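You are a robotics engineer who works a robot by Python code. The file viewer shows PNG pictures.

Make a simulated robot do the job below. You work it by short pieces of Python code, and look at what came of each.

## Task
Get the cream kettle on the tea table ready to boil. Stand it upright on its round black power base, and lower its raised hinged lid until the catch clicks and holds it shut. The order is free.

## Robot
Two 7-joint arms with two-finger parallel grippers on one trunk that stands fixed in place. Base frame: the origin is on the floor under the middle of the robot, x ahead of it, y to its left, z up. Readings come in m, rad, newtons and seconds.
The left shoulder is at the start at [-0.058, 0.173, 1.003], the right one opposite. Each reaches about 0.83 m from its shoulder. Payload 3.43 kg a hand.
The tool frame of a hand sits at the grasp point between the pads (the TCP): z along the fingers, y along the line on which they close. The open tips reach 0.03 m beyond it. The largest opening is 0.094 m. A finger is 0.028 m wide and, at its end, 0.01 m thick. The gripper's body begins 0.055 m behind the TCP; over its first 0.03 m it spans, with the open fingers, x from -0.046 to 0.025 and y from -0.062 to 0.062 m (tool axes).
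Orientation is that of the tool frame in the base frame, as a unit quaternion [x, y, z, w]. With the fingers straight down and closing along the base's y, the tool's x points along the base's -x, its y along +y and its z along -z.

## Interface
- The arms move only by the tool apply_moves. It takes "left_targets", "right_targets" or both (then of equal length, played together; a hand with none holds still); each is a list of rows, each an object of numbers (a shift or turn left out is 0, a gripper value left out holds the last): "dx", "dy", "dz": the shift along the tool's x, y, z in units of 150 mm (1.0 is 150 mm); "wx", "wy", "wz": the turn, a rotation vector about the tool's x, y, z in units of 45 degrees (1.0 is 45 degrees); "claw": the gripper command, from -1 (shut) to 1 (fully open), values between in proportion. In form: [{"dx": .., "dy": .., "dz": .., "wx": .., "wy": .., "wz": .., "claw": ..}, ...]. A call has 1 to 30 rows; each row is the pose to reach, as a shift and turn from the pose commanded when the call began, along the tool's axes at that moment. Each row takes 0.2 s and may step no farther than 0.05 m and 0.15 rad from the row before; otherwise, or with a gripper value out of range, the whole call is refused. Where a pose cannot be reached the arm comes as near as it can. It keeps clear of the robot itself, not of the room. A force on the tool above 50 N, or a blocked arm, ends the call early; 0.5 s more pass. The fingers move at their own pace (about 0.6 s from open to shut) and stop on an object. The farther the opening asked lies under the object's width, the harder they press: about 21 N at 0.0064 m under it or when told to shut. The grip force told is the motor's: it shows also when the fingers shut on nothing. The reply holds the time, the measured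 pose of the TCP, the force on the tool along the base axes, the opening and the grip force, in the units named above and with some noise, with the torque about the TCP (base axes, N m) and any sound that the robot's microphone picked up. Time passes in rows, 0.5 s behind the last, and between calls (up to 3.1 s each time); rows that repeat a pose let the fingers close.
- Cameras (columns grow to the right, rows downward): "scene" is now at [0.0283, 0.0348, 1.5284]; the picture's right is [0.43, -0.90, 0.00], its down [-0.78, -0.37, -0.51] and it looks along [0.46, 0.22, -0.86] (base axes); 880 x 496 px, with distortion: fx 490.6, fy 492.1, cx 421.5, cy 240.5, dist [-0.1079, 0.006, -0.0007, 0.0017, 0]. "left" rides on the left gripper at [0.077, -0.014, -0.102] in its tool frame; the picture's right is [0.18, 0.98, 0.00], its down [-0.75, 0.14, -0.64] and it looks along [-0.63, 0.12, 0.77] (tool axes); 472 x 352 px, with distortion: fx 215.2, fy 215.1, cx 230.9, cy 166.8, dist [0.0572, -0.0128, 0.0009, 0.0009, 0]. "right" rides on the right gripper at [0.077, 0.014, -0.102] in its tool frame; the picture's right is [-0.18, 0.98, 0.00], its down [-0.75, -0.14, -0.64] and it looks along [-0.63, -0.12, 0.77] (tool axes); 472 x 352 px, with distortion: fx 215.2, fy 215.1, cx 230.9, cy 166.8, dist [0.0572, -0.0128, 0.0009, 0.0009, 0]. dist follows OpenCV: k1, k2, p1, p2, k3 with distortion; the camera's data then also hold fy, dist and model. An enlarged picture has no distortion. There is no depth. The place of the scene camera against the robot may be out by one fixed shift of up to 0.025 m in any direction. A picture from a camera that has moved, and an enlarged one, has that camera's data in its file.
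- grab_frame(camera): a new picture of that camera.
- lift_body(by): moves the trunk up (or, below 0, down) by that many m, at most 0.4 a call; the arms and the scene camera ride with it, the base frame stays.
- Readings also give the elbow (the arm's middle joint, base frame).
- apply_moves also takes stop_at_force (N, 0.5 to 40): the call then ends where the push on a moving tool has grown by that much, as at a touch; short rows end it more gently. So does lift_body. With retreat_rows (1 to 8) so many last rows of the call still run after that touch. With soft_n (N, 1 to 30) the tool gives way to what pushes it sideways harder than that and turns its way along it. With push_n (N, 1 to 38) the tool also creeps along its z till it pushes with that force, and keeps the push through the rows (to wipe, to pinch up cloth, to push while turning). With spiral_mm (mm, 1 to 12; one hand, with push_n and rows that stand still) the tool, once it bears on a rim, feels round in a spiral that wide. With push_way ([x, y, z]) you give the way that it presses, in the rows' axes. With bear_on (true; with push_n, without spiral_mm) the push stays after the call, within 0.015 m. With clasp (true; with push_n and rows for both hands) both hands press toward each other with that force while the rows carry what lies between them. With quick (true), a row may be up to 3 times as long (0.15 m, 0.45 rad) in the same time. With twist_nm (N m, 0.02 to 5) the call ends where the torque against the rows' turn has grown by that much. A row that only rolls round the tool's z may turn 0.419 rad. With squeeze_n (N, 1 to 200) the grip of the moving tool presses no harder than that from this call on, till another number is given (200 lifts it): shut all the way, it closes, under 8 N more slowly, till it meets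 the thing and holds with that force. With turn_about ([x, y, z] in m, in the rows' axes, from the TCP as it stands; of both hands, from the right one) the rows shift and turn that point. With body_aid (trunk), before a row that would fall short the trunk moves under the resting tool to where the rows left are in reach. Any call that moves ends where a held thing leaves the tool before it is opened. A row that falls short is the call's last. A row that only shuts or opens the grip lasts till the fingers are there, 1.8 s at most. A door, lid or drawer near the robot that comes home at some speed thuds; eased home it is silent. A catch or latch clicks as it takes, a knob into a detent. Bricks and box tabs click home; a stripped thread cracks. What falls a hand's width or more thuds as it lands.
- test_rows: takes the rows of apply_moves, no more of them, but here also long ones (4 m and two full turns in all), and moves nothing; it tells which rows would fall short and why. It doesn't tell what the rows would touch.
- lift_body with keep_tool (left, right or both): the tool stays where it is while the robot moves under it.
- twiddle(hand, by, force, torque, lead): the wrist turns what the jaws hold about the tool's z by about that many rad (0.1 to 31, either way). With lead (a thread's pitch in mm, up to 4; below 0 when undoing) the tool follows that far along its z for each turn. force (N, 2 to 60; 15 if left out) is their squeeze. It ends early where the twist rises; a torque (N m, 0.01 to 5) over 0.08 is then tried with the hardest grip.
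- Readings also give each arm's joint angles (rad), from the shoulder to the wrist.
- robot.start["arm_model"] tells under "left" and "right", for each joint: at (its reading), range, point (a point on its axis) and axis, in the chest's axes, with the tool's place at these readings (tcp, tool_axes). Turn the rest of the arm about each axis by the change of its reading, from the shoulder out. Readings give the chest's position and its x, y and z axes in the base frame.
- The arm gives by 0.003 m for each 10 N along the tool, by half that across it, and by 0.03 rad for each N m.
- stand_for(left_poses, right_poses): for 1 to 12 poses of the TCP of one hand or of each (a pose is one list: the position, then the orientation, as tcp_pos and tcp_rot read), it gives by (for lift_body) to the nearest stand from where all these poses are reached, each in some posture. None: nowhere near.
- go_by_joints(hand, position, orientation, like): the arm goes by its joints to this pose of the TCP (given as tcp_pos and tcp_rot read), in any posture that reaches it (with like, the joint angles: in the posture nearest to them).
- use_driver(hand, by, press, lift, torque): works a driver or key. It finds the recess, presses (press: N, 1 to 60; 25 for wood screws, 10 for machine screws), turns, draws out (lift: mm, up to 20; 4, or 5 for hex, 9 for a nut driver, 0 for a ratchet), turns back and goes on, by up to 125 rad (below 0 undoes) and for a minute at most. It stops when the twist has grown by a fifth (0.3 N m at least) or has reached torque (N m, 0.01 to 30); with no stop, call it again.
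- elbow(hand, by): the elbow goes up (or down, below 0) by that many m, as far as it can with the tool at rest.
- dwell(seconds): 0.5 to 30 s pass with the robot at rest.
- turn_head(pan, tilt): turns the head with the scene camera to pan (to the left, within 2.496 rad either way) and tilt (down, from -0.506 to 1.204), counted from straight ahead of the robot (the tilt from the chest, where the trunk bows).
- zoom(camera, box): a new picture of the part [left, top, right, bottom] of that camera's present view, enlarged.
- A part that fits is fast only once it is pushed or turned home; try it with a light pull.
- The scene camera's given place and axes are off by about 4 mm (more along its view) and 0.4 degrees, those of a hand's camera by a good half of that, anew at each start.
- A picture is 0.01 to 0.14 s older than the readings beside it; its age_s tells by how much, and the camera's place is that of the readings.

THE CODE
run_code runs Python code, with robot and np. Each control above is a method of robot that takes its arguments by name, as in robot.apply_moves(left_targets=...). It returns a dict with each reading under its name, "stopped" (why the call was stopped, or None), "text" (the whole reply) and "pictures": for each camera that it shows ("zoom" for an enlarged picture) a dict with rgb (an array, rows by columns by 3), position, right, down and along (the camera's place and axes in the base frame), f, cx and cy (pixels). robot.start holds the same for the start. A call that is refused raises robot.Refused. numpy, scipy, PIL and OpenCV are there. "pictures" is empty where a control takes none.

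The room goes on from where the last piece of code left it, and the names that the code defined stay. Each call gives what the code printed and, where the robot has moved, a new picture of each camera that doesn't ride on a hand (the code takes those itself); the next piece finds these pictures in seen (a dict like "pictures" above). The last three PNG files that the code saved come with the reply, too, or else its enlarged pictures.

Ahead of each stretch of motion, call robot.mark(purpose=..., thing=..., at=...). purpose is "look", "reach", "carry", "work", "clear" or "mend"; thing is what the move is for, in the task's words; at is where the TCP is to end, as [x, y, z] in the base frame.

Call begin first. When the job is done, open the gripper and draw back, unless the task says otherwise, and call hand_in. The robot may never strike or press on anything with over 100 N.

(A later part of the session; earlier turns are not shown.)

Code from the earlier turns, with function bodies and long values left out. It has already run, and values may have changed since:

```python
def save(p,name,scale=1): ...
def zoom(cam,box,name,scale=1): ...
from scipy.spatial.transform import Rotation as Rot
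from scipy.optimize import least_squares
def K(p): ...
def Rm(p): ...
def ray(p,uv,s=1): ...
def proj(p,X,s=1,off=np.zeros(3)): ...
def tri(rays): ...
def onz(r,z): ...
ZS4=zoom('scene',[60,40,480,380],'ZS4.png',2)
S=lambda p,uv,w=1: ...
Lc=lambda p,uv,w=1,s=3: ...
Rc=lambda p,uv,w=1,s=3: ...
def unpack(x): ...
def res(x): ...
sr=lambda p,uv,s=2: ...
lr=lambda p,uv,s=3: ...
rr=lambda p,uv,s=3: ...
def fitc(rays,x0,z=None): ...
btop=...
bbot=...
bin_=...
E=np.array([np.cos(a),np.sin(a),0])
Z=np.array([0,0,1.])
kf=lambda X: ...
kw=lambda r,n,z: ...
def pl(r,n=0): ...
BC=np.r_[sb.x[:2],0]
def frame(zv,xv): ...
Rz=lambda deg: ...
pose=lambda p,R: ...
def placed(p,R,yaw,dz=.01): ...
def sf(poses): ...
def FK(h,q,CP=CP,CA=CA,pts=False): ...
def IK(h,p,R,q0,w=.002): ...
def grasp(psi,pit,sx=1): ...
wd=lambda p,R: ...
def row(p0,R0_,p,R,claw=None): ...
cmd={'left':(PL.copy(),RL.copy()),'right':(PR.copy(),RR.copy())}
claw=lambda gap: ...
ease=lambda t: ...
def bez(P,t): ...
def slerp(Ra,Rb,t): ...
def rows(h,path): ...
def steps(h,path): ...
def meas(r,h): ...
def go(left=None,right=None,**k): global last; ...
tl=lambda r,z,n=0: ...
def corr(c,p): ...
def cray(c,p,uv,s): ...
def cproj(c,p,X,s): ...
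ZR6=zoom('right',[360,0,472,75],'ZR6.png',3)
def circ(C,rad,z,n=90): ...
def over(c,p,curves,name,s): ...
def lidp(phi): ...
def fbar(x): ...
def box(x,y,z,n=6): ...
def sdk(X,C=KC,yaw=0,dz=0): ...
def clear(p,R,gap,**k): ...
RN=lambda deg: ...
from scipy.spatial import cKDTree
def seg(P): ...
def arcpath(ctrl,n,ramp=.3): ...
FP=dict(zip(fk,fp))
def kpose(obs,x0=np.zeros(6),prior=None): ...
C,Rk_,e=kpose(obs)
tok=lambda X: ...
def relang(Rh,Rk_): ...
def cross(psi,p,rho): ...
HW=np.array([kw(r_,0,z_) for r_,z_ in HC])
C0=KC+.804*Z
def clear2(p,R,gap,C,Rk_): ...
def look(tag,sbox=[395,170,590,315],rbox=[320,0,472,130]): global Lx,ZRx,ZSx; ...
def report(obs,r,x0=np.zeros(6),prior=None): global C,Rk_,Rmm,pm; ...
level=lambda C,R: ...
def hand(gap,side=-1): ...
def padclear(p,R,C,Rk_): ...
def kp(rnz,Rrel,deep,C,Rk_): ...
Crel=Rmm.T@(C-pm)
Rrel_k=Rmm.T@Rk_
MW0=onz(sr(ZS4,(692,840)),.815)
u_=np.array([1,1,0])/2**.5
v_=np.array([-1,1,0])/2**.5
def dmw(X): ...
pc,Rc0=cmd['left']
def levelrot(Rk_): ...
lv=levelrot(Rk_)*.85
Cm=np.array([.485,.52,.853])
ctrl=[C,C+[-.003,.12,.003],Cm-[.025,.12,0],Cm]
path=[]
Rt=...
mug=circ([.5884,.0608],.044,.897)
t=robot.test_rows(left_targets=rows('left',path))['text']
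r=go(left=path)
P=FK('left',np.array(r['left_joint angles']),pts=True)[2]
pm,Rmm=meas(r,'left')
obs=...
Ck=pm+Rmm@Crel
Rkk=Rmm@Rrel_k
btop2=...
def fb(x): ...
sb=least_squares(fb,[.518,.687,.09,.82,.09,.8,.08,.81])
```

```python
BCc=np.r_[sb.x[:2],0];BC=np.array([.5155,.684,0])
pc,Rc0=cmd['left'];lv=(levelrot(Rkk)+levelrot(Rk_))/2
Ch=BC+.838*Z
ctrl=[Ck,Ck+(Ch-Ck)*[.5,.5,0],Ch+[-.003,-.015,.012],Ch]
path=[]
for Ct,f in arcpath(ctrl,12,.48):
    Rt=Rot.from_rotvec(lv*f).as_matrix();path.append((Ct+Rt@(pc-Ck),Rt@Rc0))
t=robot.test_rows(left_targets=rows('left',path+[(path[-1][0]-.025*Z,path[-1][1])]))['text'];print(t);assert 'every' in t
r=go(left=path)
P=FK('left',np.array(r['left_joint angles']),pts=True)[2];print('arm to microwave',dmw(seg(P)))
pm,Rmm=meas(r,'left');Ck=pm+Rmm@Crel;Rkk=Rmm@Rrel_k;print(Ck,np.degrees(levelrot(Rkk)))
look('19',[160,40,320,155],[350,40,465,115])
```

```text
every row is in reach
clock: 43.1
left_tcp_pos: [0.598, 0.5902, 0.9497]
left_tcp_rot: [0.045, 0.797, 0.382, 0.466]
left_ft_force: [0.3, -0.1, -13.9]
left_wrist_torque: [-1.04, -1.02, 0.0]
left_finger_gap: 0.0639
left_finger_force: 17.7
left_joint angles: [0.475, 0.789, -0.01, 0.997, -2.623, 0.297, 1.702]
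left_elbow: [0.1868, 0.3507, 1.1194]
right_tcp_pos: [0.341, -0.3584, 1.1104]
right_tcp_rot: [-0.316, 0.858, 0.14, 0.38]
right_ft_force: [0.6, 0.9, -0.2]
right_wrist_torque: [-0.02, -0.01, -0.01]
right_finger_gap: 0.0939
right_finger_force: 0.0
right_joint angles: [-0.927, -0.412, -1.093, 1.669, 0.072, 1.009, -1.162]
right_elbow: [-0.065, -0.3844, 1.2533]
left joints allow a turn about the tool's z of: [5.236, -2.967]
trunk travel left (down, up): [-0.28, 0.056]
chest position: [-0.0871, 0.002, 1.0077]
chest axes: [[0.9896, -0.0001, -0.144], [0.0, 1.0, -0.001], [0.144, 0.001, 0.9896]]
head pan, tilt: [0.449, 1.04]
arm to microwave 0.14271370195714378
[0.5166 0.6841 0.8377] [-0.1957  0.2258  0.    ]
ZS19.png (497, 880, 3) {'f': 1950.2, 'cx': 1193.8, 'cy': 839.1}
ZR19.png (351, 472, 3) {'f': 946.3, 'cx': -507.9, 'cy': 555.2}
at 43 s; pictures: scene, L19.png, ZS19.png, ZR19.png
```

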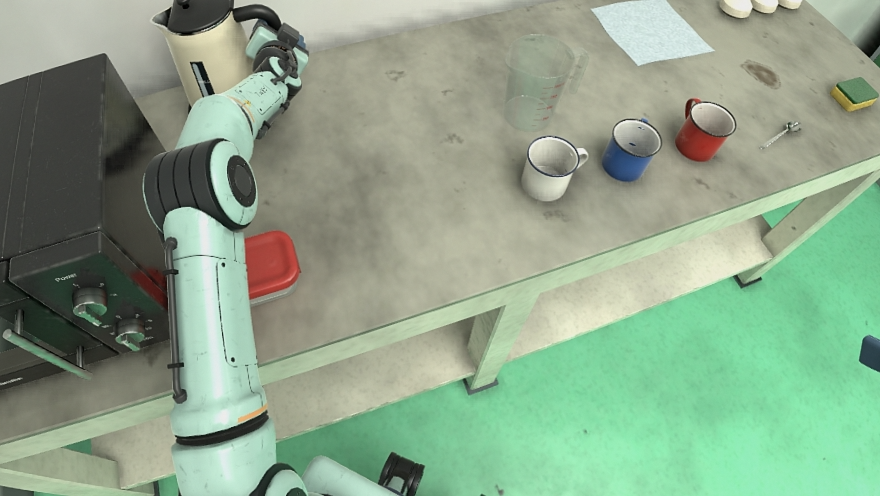

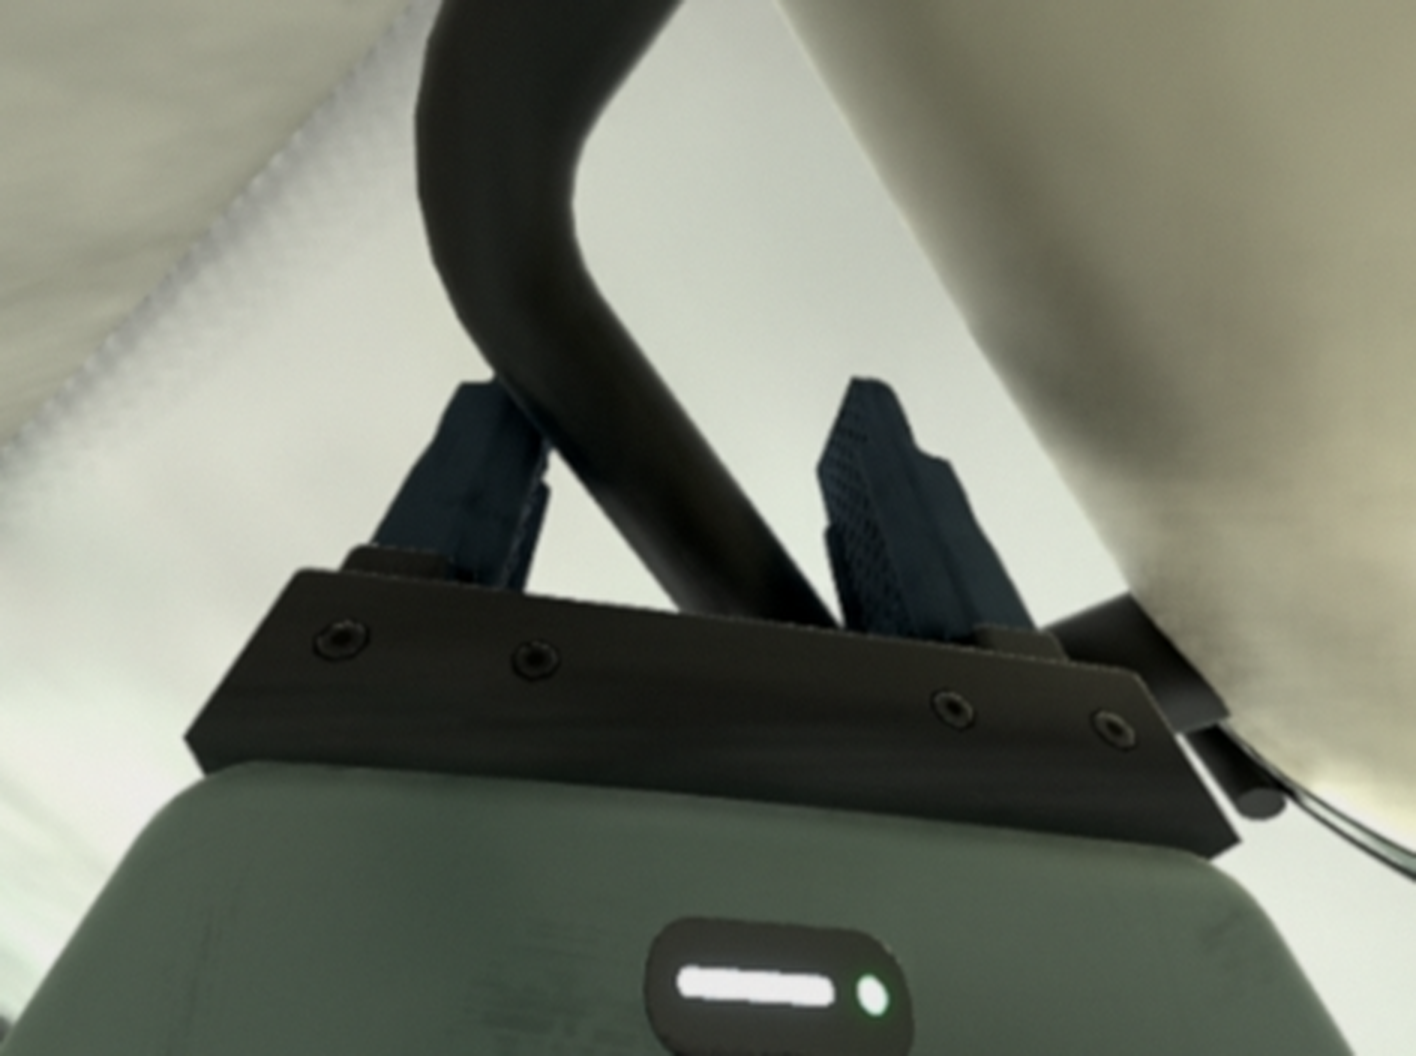

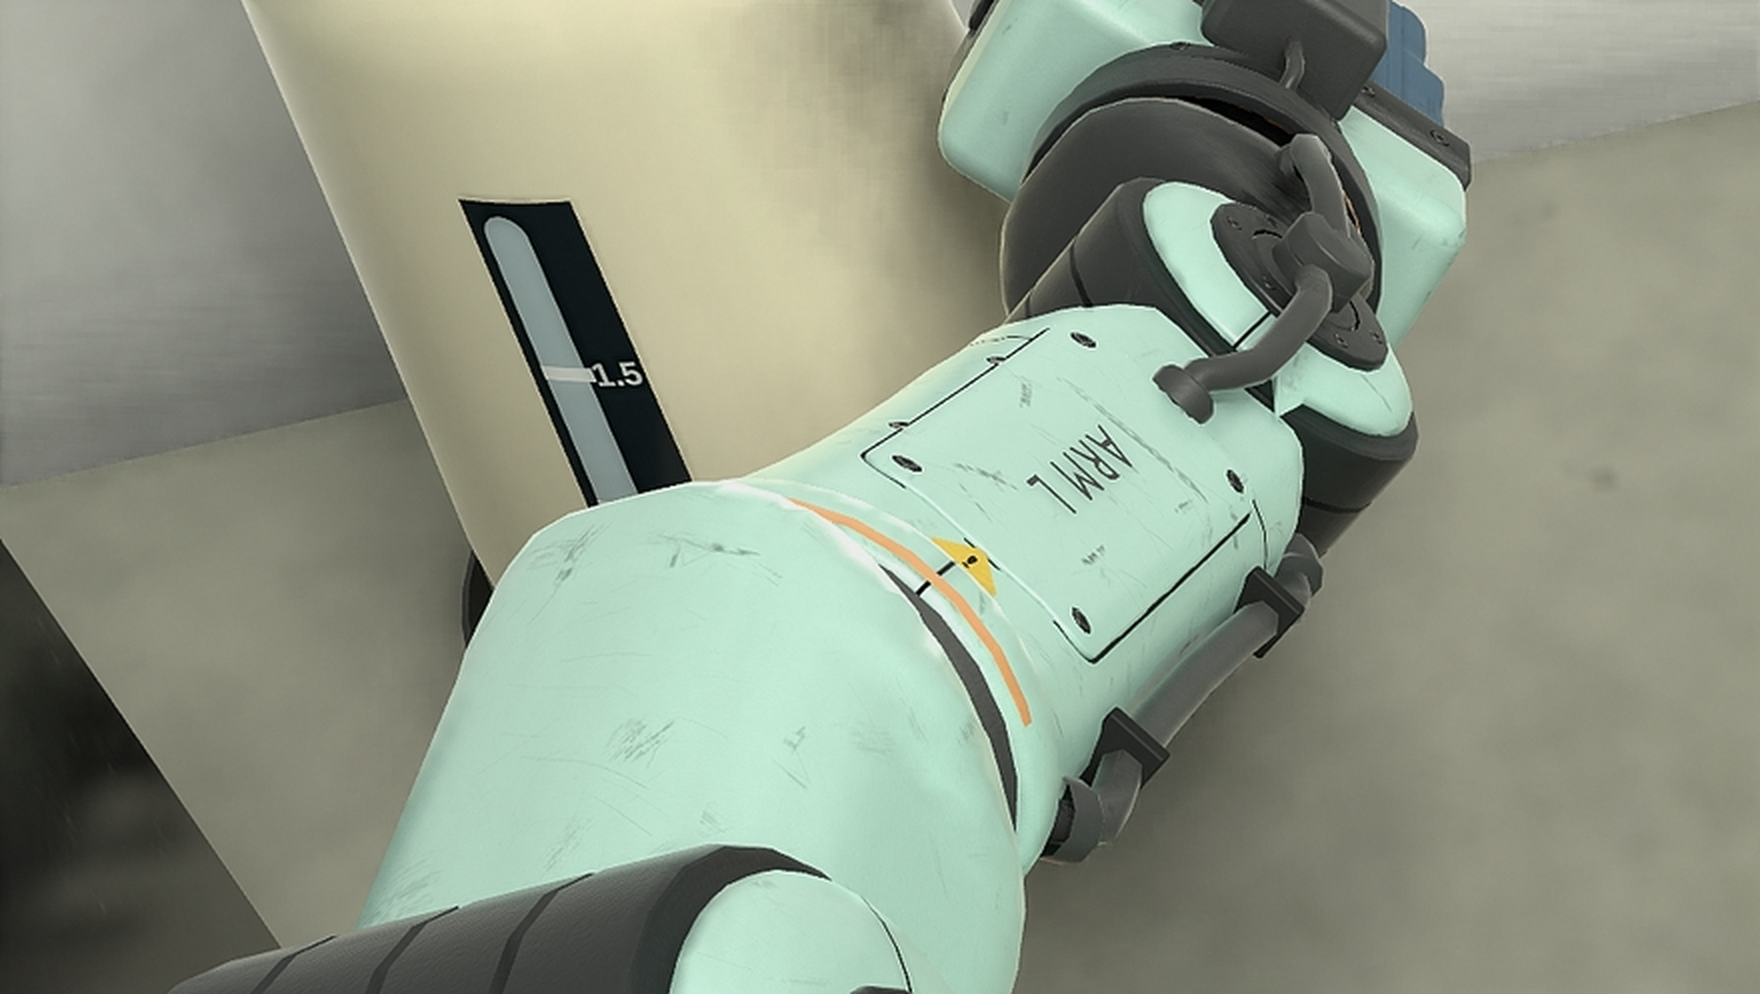

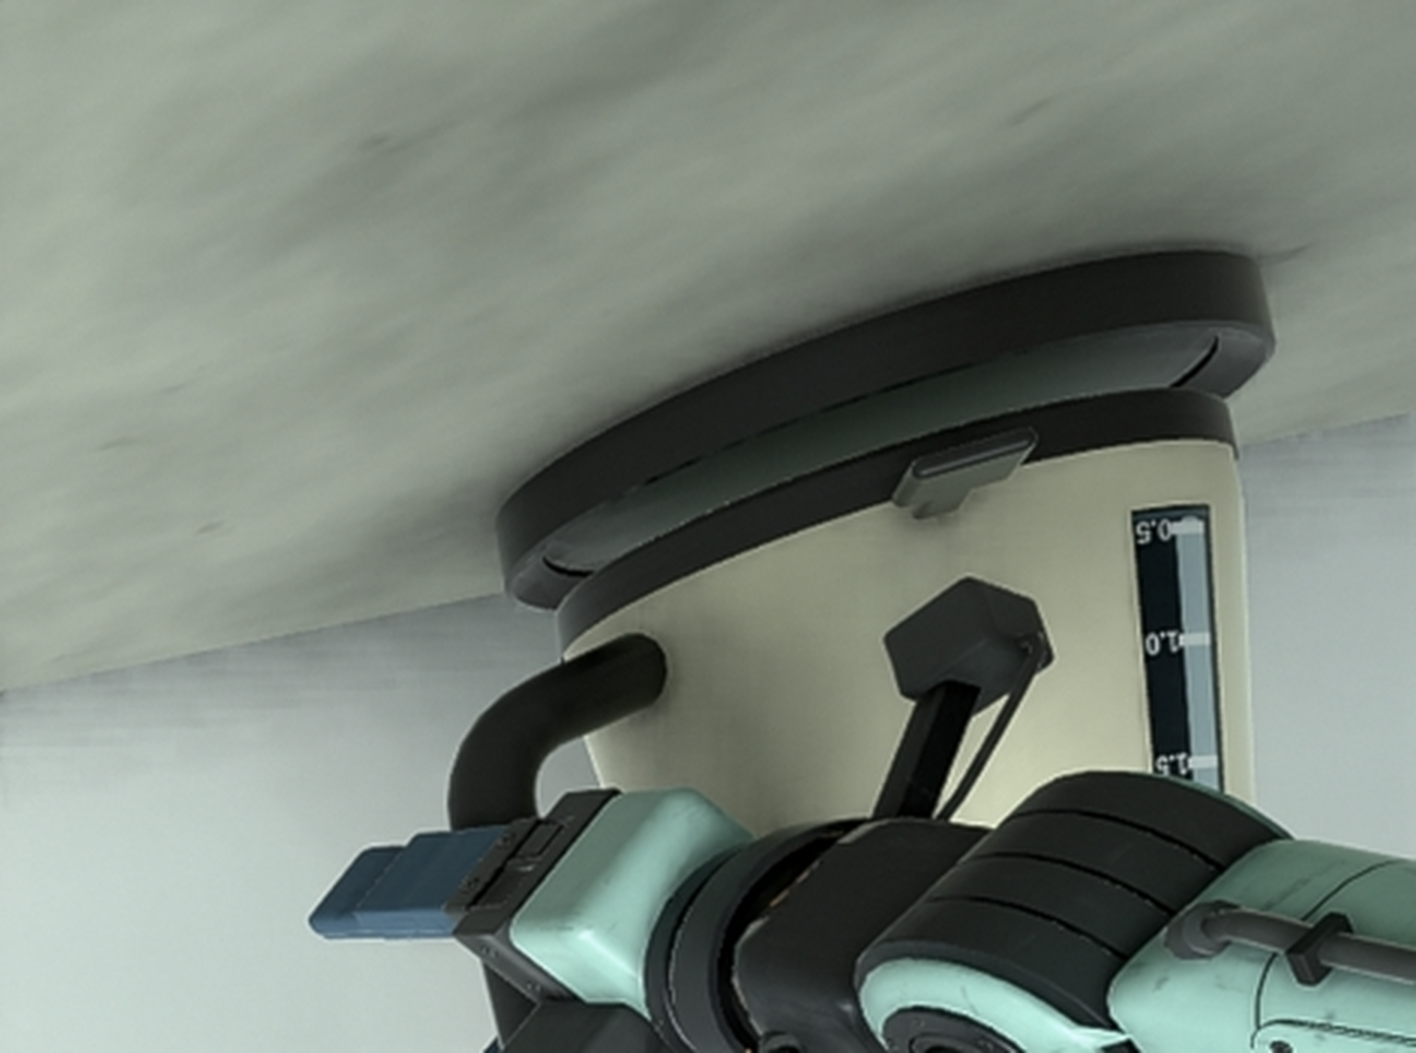

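```python
ZSt=zoom('scene',[140,0,290,75],'ZSt.png',2)
obs=[(k,sr(ZSx,u)) for k,u in dict(wTL=(457,199),wTR=(571,202)).items()]+[(k,rr(ZRx,u)) for k,u in dict(wBR=(1131,511),wBL=(1211,504)).items()]
for k,(o,d) in obs:
    X=Ck+Rkk@(FP[k]-C0);print(k,((o+d*((X-o)@d))-X)*1000)
kc=lambda rad,z:Ck+circ([0,0],rad,z)@Rkk.T
cur=[circ(BCc,.0895,.8257),circ(BCc,.089,.8045),kc(.078,0)]
over('R',ZRx,cur,'o1.png',3);over('S',ZSx,cur,'o2.png',2)
over('S',ZSt,[np.array([Ck+Rkk@(FP[k]-C0) for k in FP])],'ZSt.png',2)
```

```text
ZSt.png (497, 880, 3) {'f': 2559.1, 'cx': 1581.3, 'cy': 1359.5}
wTL [-0.2366 -0.1971 -0.4277]
wTR [ 0.0632 -1.0271 -1.1407]
wBR [-2.5378  0.5988  0.3991]
wBL [-3.3117  0.4578 -0.6659]
at 43 s; pictures: o1.png, o2.png, ZSt.png
```

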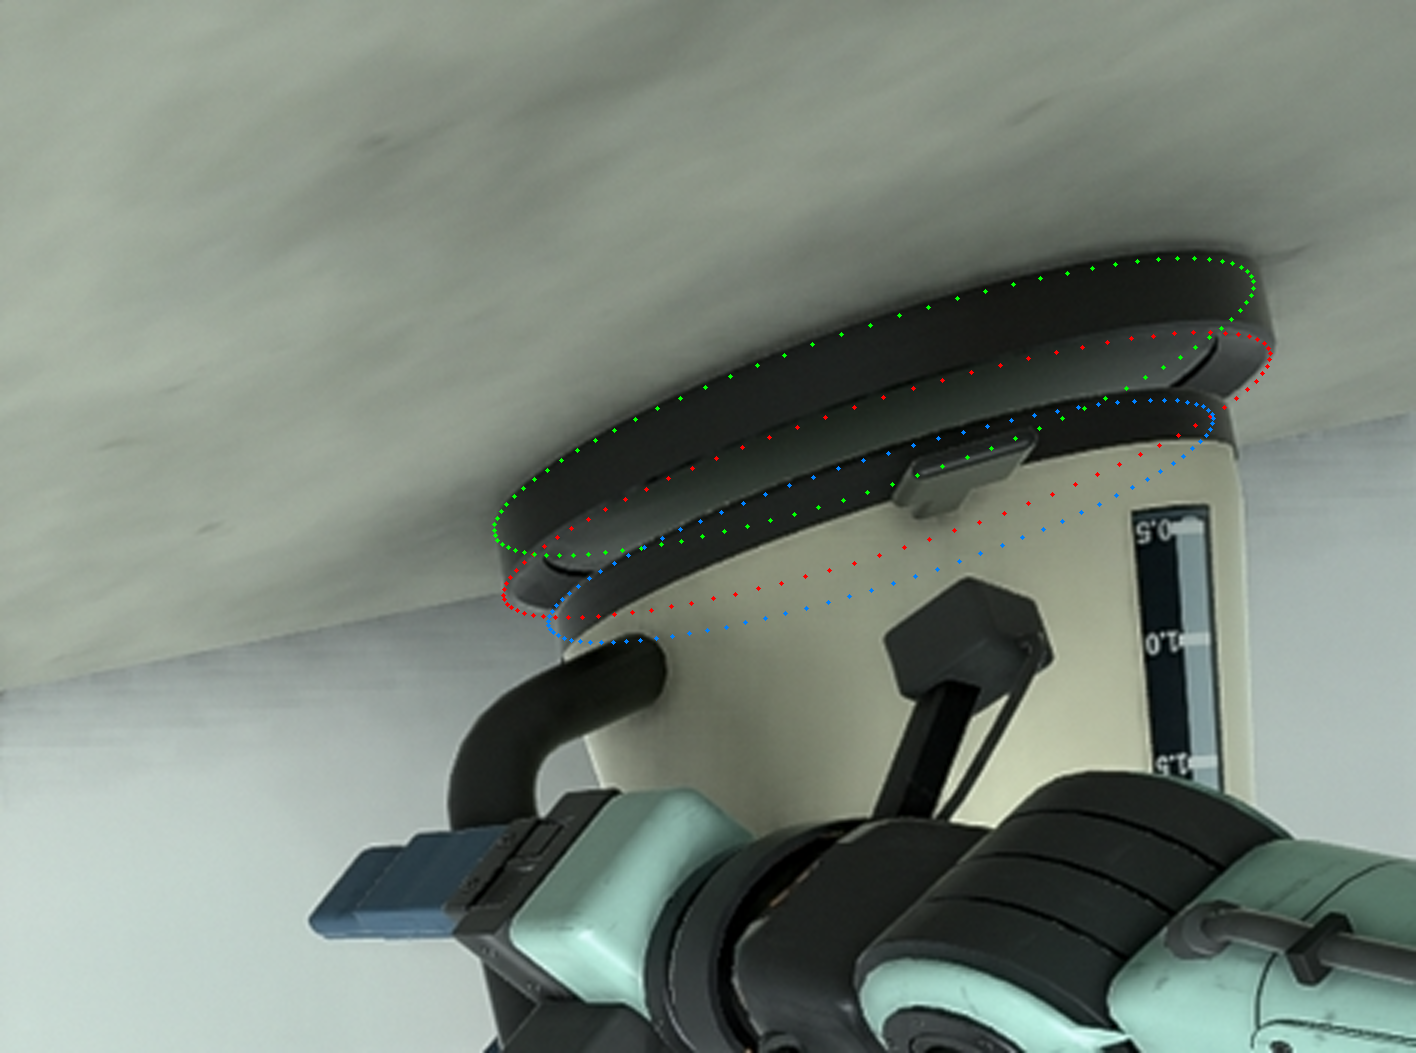

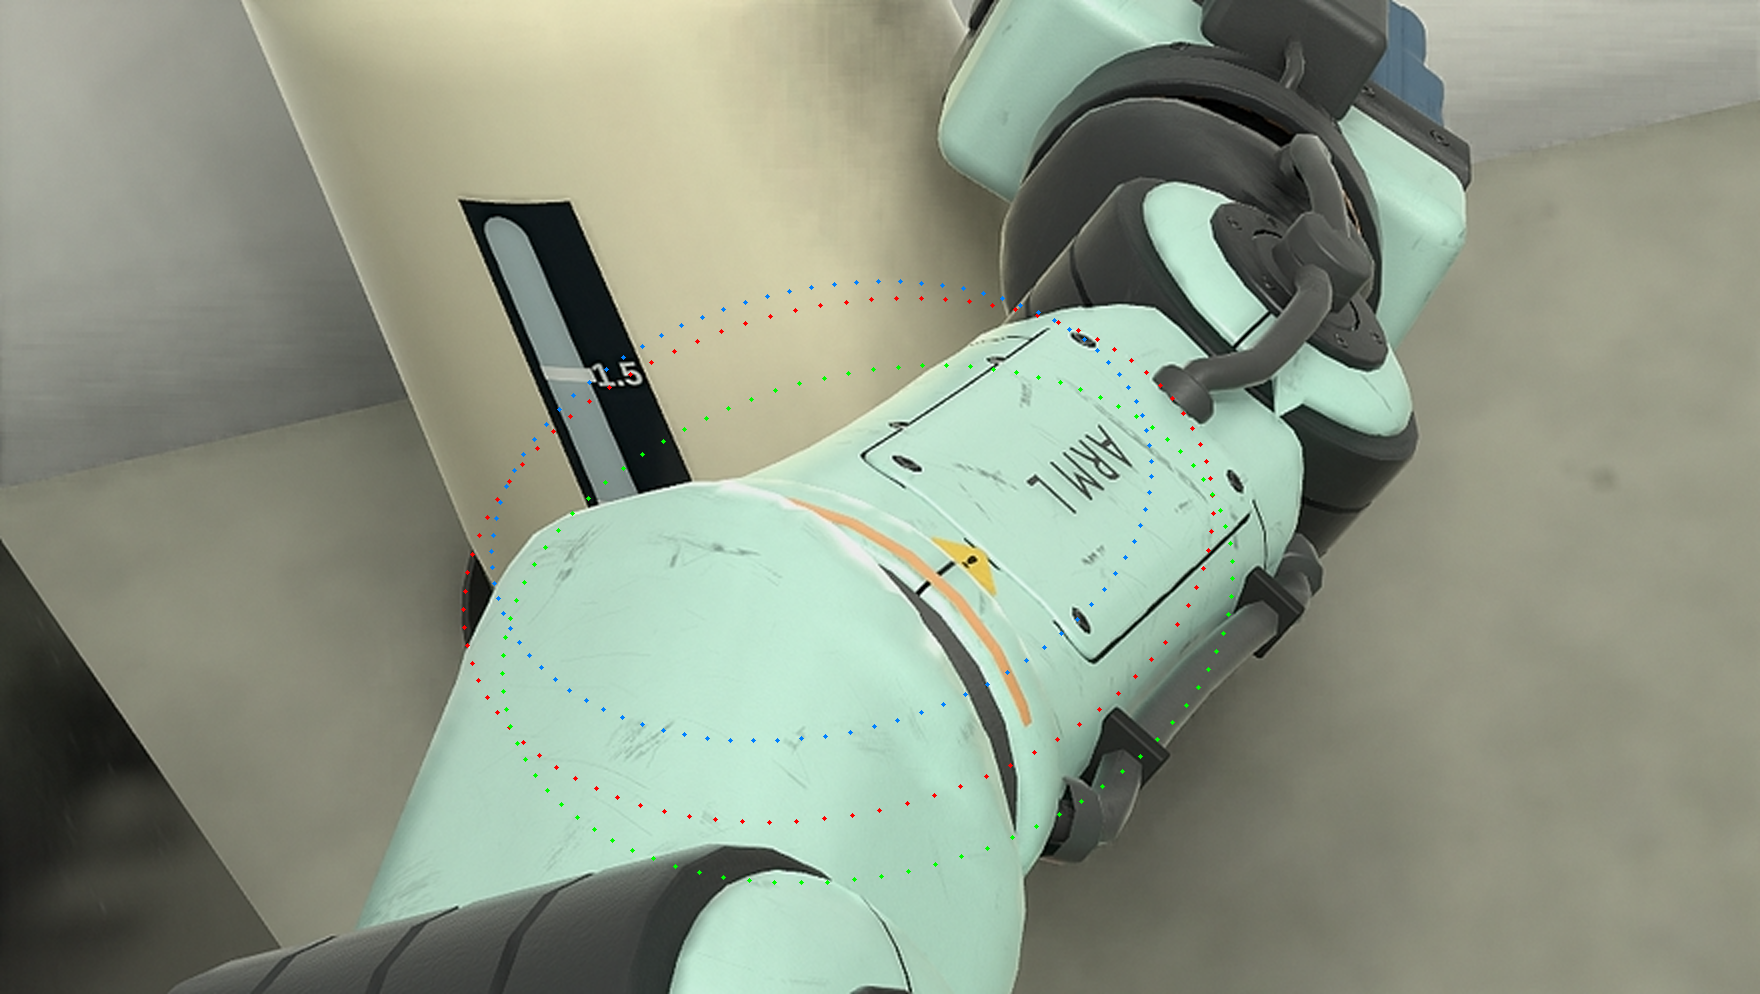

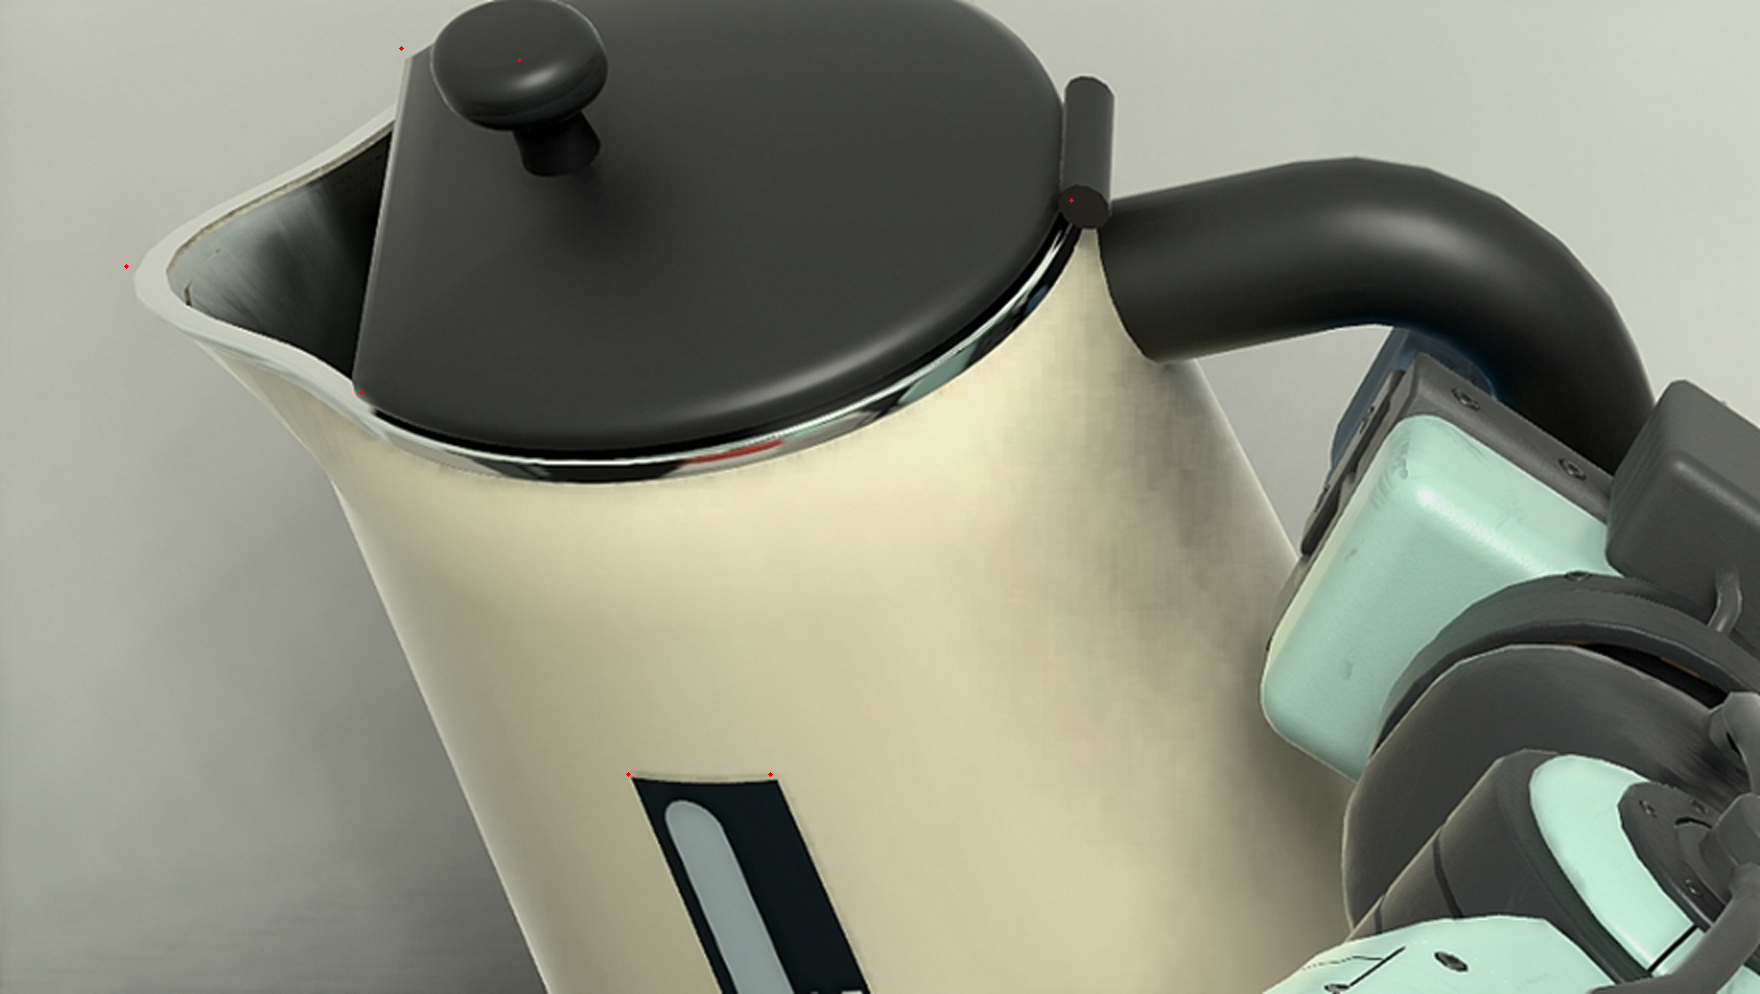

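```python
pc,Rc0=cmd['left']
dzs=[.002,.006,.010,.0135,.016,.018,.020,.022,.024,.026,.028]
path=[(pc+np.array([-.0003,-.0005,0])-dz*Z,Rc0) for dz in dzs]
r=go(left=path,stop_at_force=12)
pm,Rmm=meas(r,'left');Ck=pm+Rmm@Crel;Rkk=Rmm@Rrel_k;print(Ck,np.degrees(levelrot(Rkk)))
look('20',[140,0,320,135],[365,50,460,105])
```

```text
clock: 46.0
left_tcp_pos: [0.5976, 0.5875, 0.9315]
left_tcp_rot: [0.049, 0.797, 0.385, 0.463]
left_ft_force: [0.6, -0.3, -8.0]
left_wrist_torque: [-0.99, -0.81, 0.0]
left_finger_gap: 0.0634
left_finger_force: 16.6
left_joint angles: [0.503, 0.822, 0.035, 1.0, -2.67, 0.337, 1.707]
left_elbow: [0.1895, 0.3568, 1.1073]
right_tcp_pos: [0.3404, -0.3589, 1.1102]
right_tcp_rot: [-0.317, 0.858, 0.141, 0.38]
right_ft_force: [0.3, -0.5, -0.3]
right_wrist_torque: [0.01, 0.01, -0.02]
right_finger_gap: 0.0939
right_finger_force: 0.1
right_joint angles: [-0.927, -0.412, -1.093, 1.669, 0.072, 1.009, -1.162]
right_elbow: [-0.065, -0.3844, 1.2533]
left joints allow a turn about the tool's z of: [5.061, -2.793]
trunk travel left (down, up): [-0.28, 0.056]
chest position: [-0.0876, 0.0015, 1.0075]
chest axes: [[0.9896, -0.0001, -0.1436], [0.0, 1.0, -0.0005], [0.1436, 0.0005, 0.9896]]
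head pan, tilt: [0.449, 1.04]
stopped in row 11 (left hand): the force on the tool changed by as much as was asked; the commanded pose now lies on the row's line, as far along as the tool got
[0.5154 0.6825 0.821 ] [-0.6986 -0.2072  0.    ]
ZS20.png (497, 880, 3) {'f': 1614.0, 'cx': 1107.3, 'cy': 846.8}
ZR20.png (351, 472, 3) {'f': 1149.9, 'cx': -694.1, 'cy': 636.1}
at 46 s; pictures: scene, L20.png, ZS20.png, ZR20.png
```

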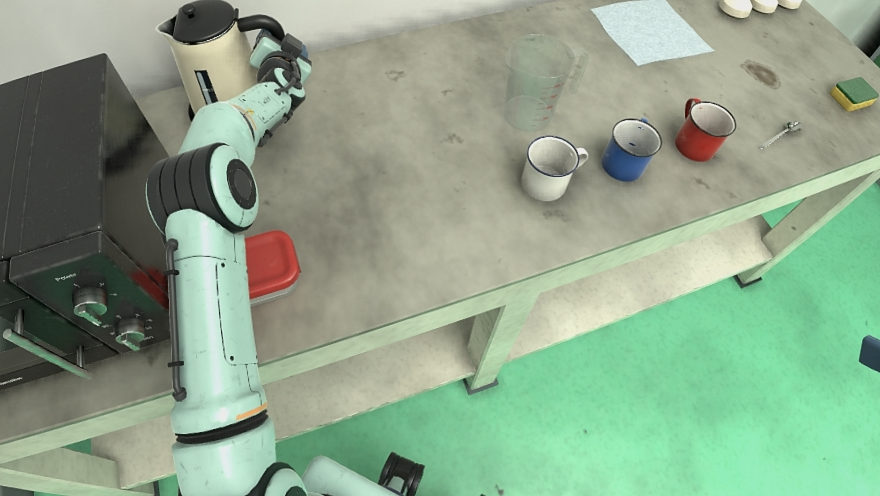

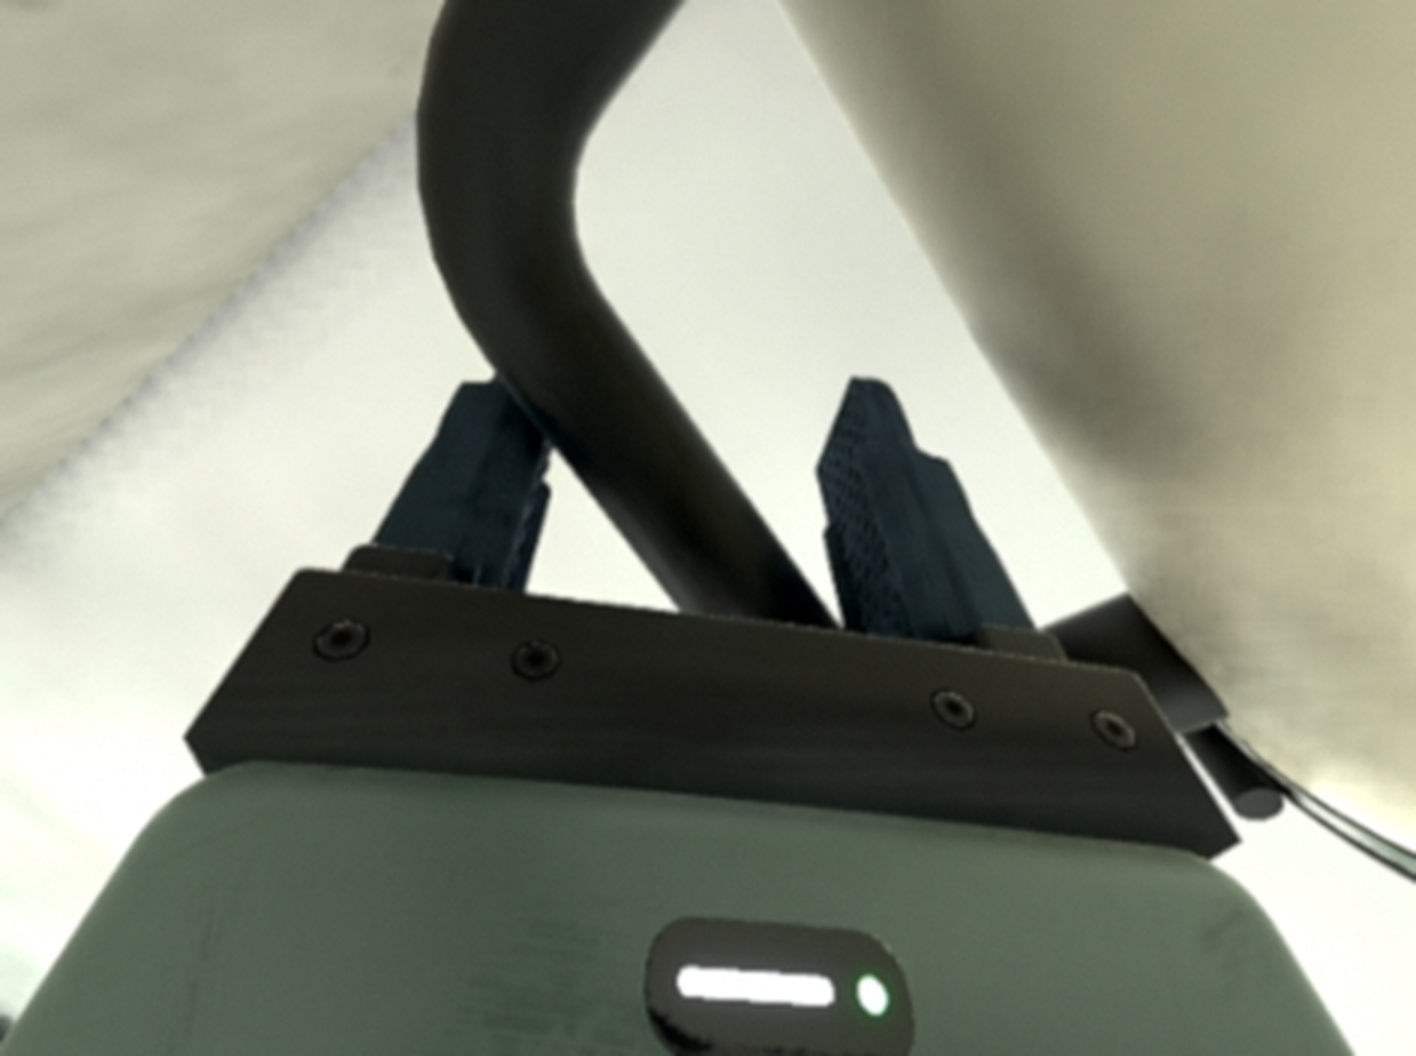

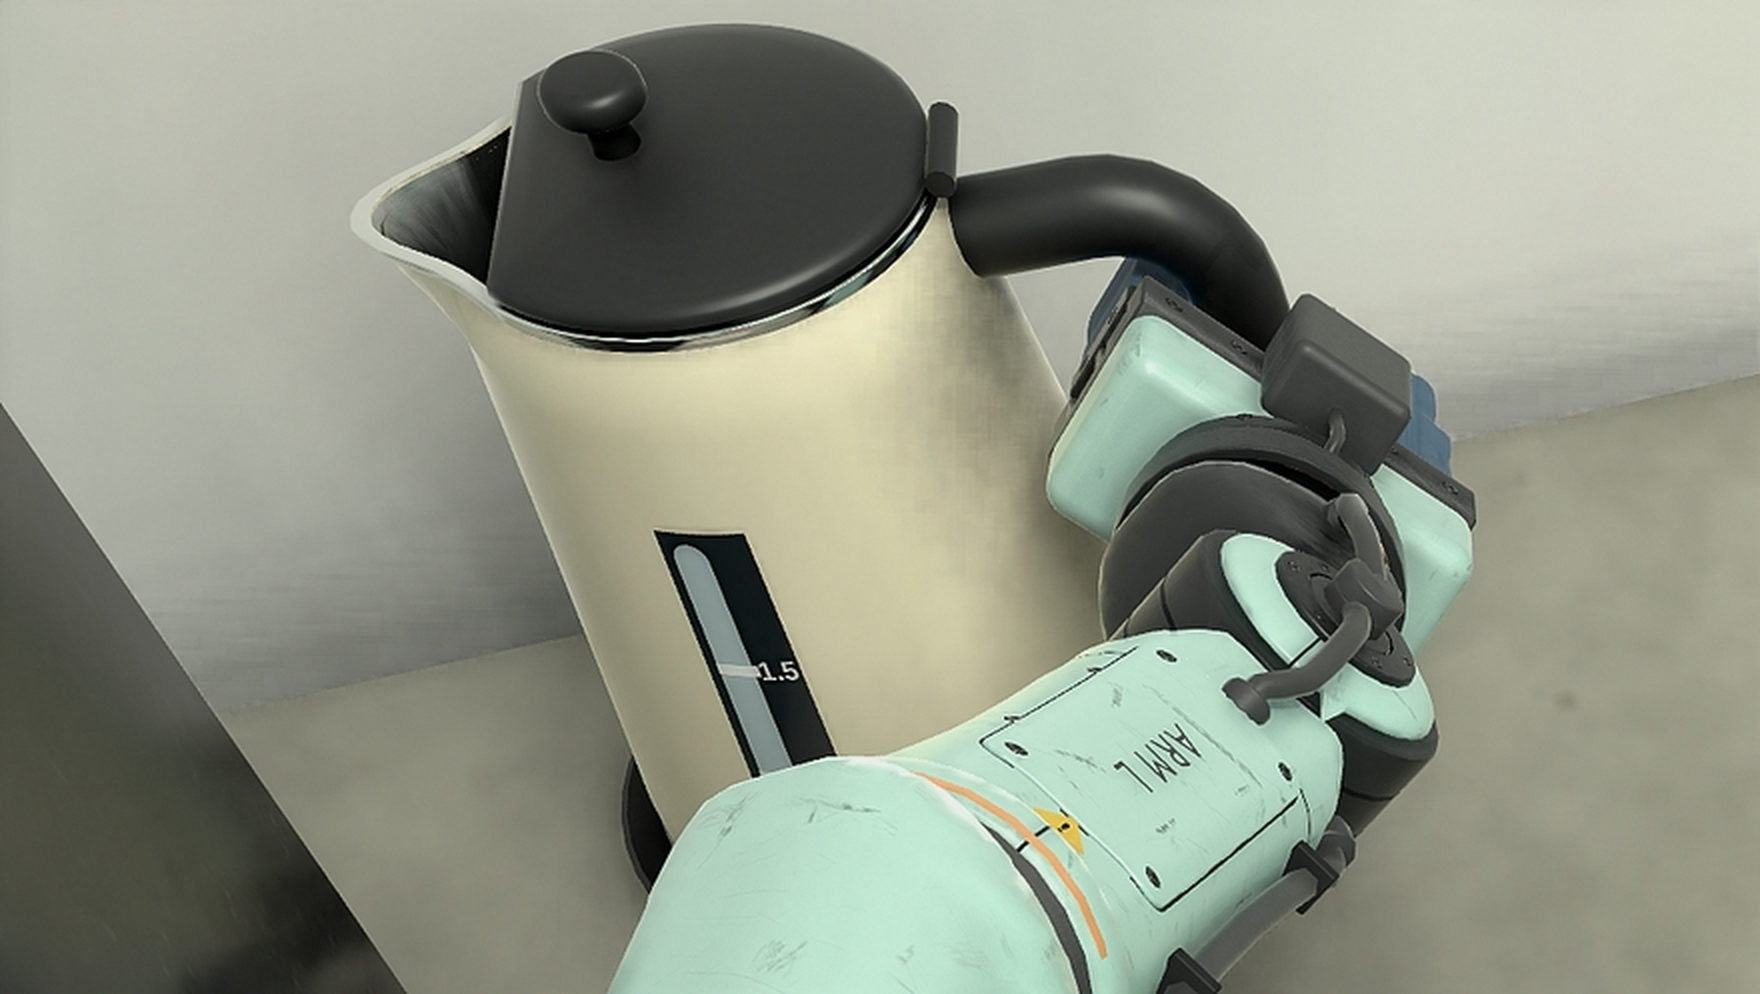

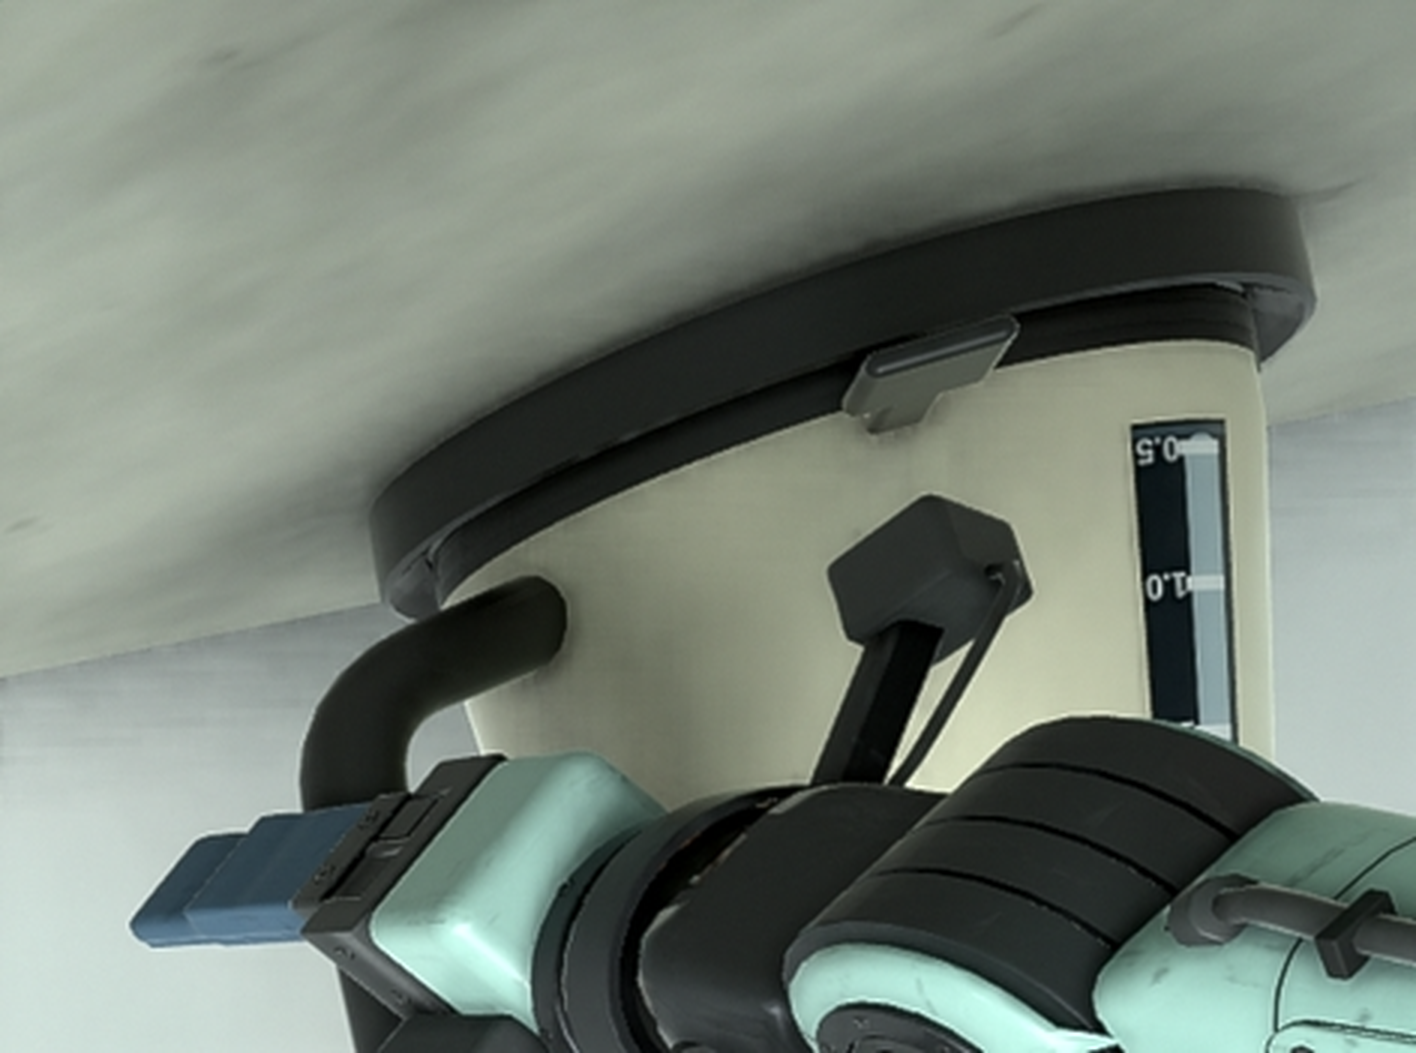

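```python
cmd['left']=(pm.copy(),Rc0);pc=pm.copy()
ez=Rkk@E;RK2=Rz(np.degrees(np.arctan2(ez[1],ez[0]))+49.3);C2=np.r_[Ck[:2],.8195]
path=[(pc-dz*Z,Rc0@Rz(-ro),claw(g_)) for dz,ro,g_ in((.002,.5,.061),(.003,1.5,.065),(.0045,3,.070),(.006,4,.075))]
for q in path:print(clear2(q[0],Rmm@Rc0.T@q[1],max(.063,(q[2]+1)*.047),C2,RK2),padclear(q[0],q[1],C2,RK2))
hO=Rmm[:,2]*[1,1,0];hO/=np.linalg.norm(hO)
pOut=pc-.12*hO+np.array([.03,-.13,.06])
robot.mark(purpose='clear',thing='cream kettle',at=pOut.tolist())
r=go(left=path)
look('21',[140,0,320,135],[365,50,460,105])
over('L',Lx,[C2+(HW-C0)@RK2.T],'L21.png',3)
```

```text
{'fing': array([14., -3.]), 'body': array([15., 15.]), 'cam': array([26., 88.])} (28, np.float64(0.863))
{'fing': array([12., -1.]), 'body': array([15., 15.]), 'cam': array([25., 87.])} (28, np.float64(0.861))
{'fing': array([10.,  1.]), 'body': array([14., 15.]), 'cam': array([24., 87.])} (27, np.float64(0.858))
{'fing': array([7., 4.]), 'body': array([11., 15.]), 'cam': array([23., 87.])} (25, np.float64(0.856))
clock: 48.4
left_tcp_pos: [0.5964, 0.5876, 0.9244]
left_tcp_rot: [0.017, 0.797, 0.364, 0.481]
left_ft_force: [0.6, -0.8, -0.1]
left_wrist_torque: [-0.02, -0.02, 0.01]
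left_finger_gap: 0.0743
left_finger_force: 0.1
left_joint angles: [0.539, 0.834, 0.098, 0.997, -2.693, 0.347, 1.768]
left_elbow: [0.1859, 0.3657, 1.104]
right_tcp_pos: [0.3387, -0.3596, 1.1096]
right_tcp_rot: [-0.317, 0.857, 0.142, 0.381]
right_ft_force: [0.3, -0.6, 0.0]
right_wrist_torque: [-0.03, -0.05, 0.02]
right_finger_gap: 0.0939
right_finger_force: 0.0
right_joint angles: [-0.927, -0.412, -1.093, 1.669, 0.072, 1.009, -1.162]
right_elbow: [-0.065, -0.3844, 1.2533]
left joints allow a turn about the tool's z of: [5.236, -2.793]
trunk travel left (down, up): [-0.28, 0.056]
chest position: [-0.0878, 0.0, 1.0071]
chest axes: [[0.9897, 0.0, -0.1432], [0.0, 1.0, 0.0], [0.1432, 0.0, 0.9897]]
head pan, tilt: [0.449, 1.04]
ZS21.png (497, 880, 3) {'f': 1614.0, 'cx': 1107.3, 'cy': 846.8}
ZR21.png (351, 472, 3) {'f': 1149.9, 'cx': -694.1, 'cy': 636.1}
at 48 s; pictures: scene, ZS21.png, ZR21.png, L21.png
```

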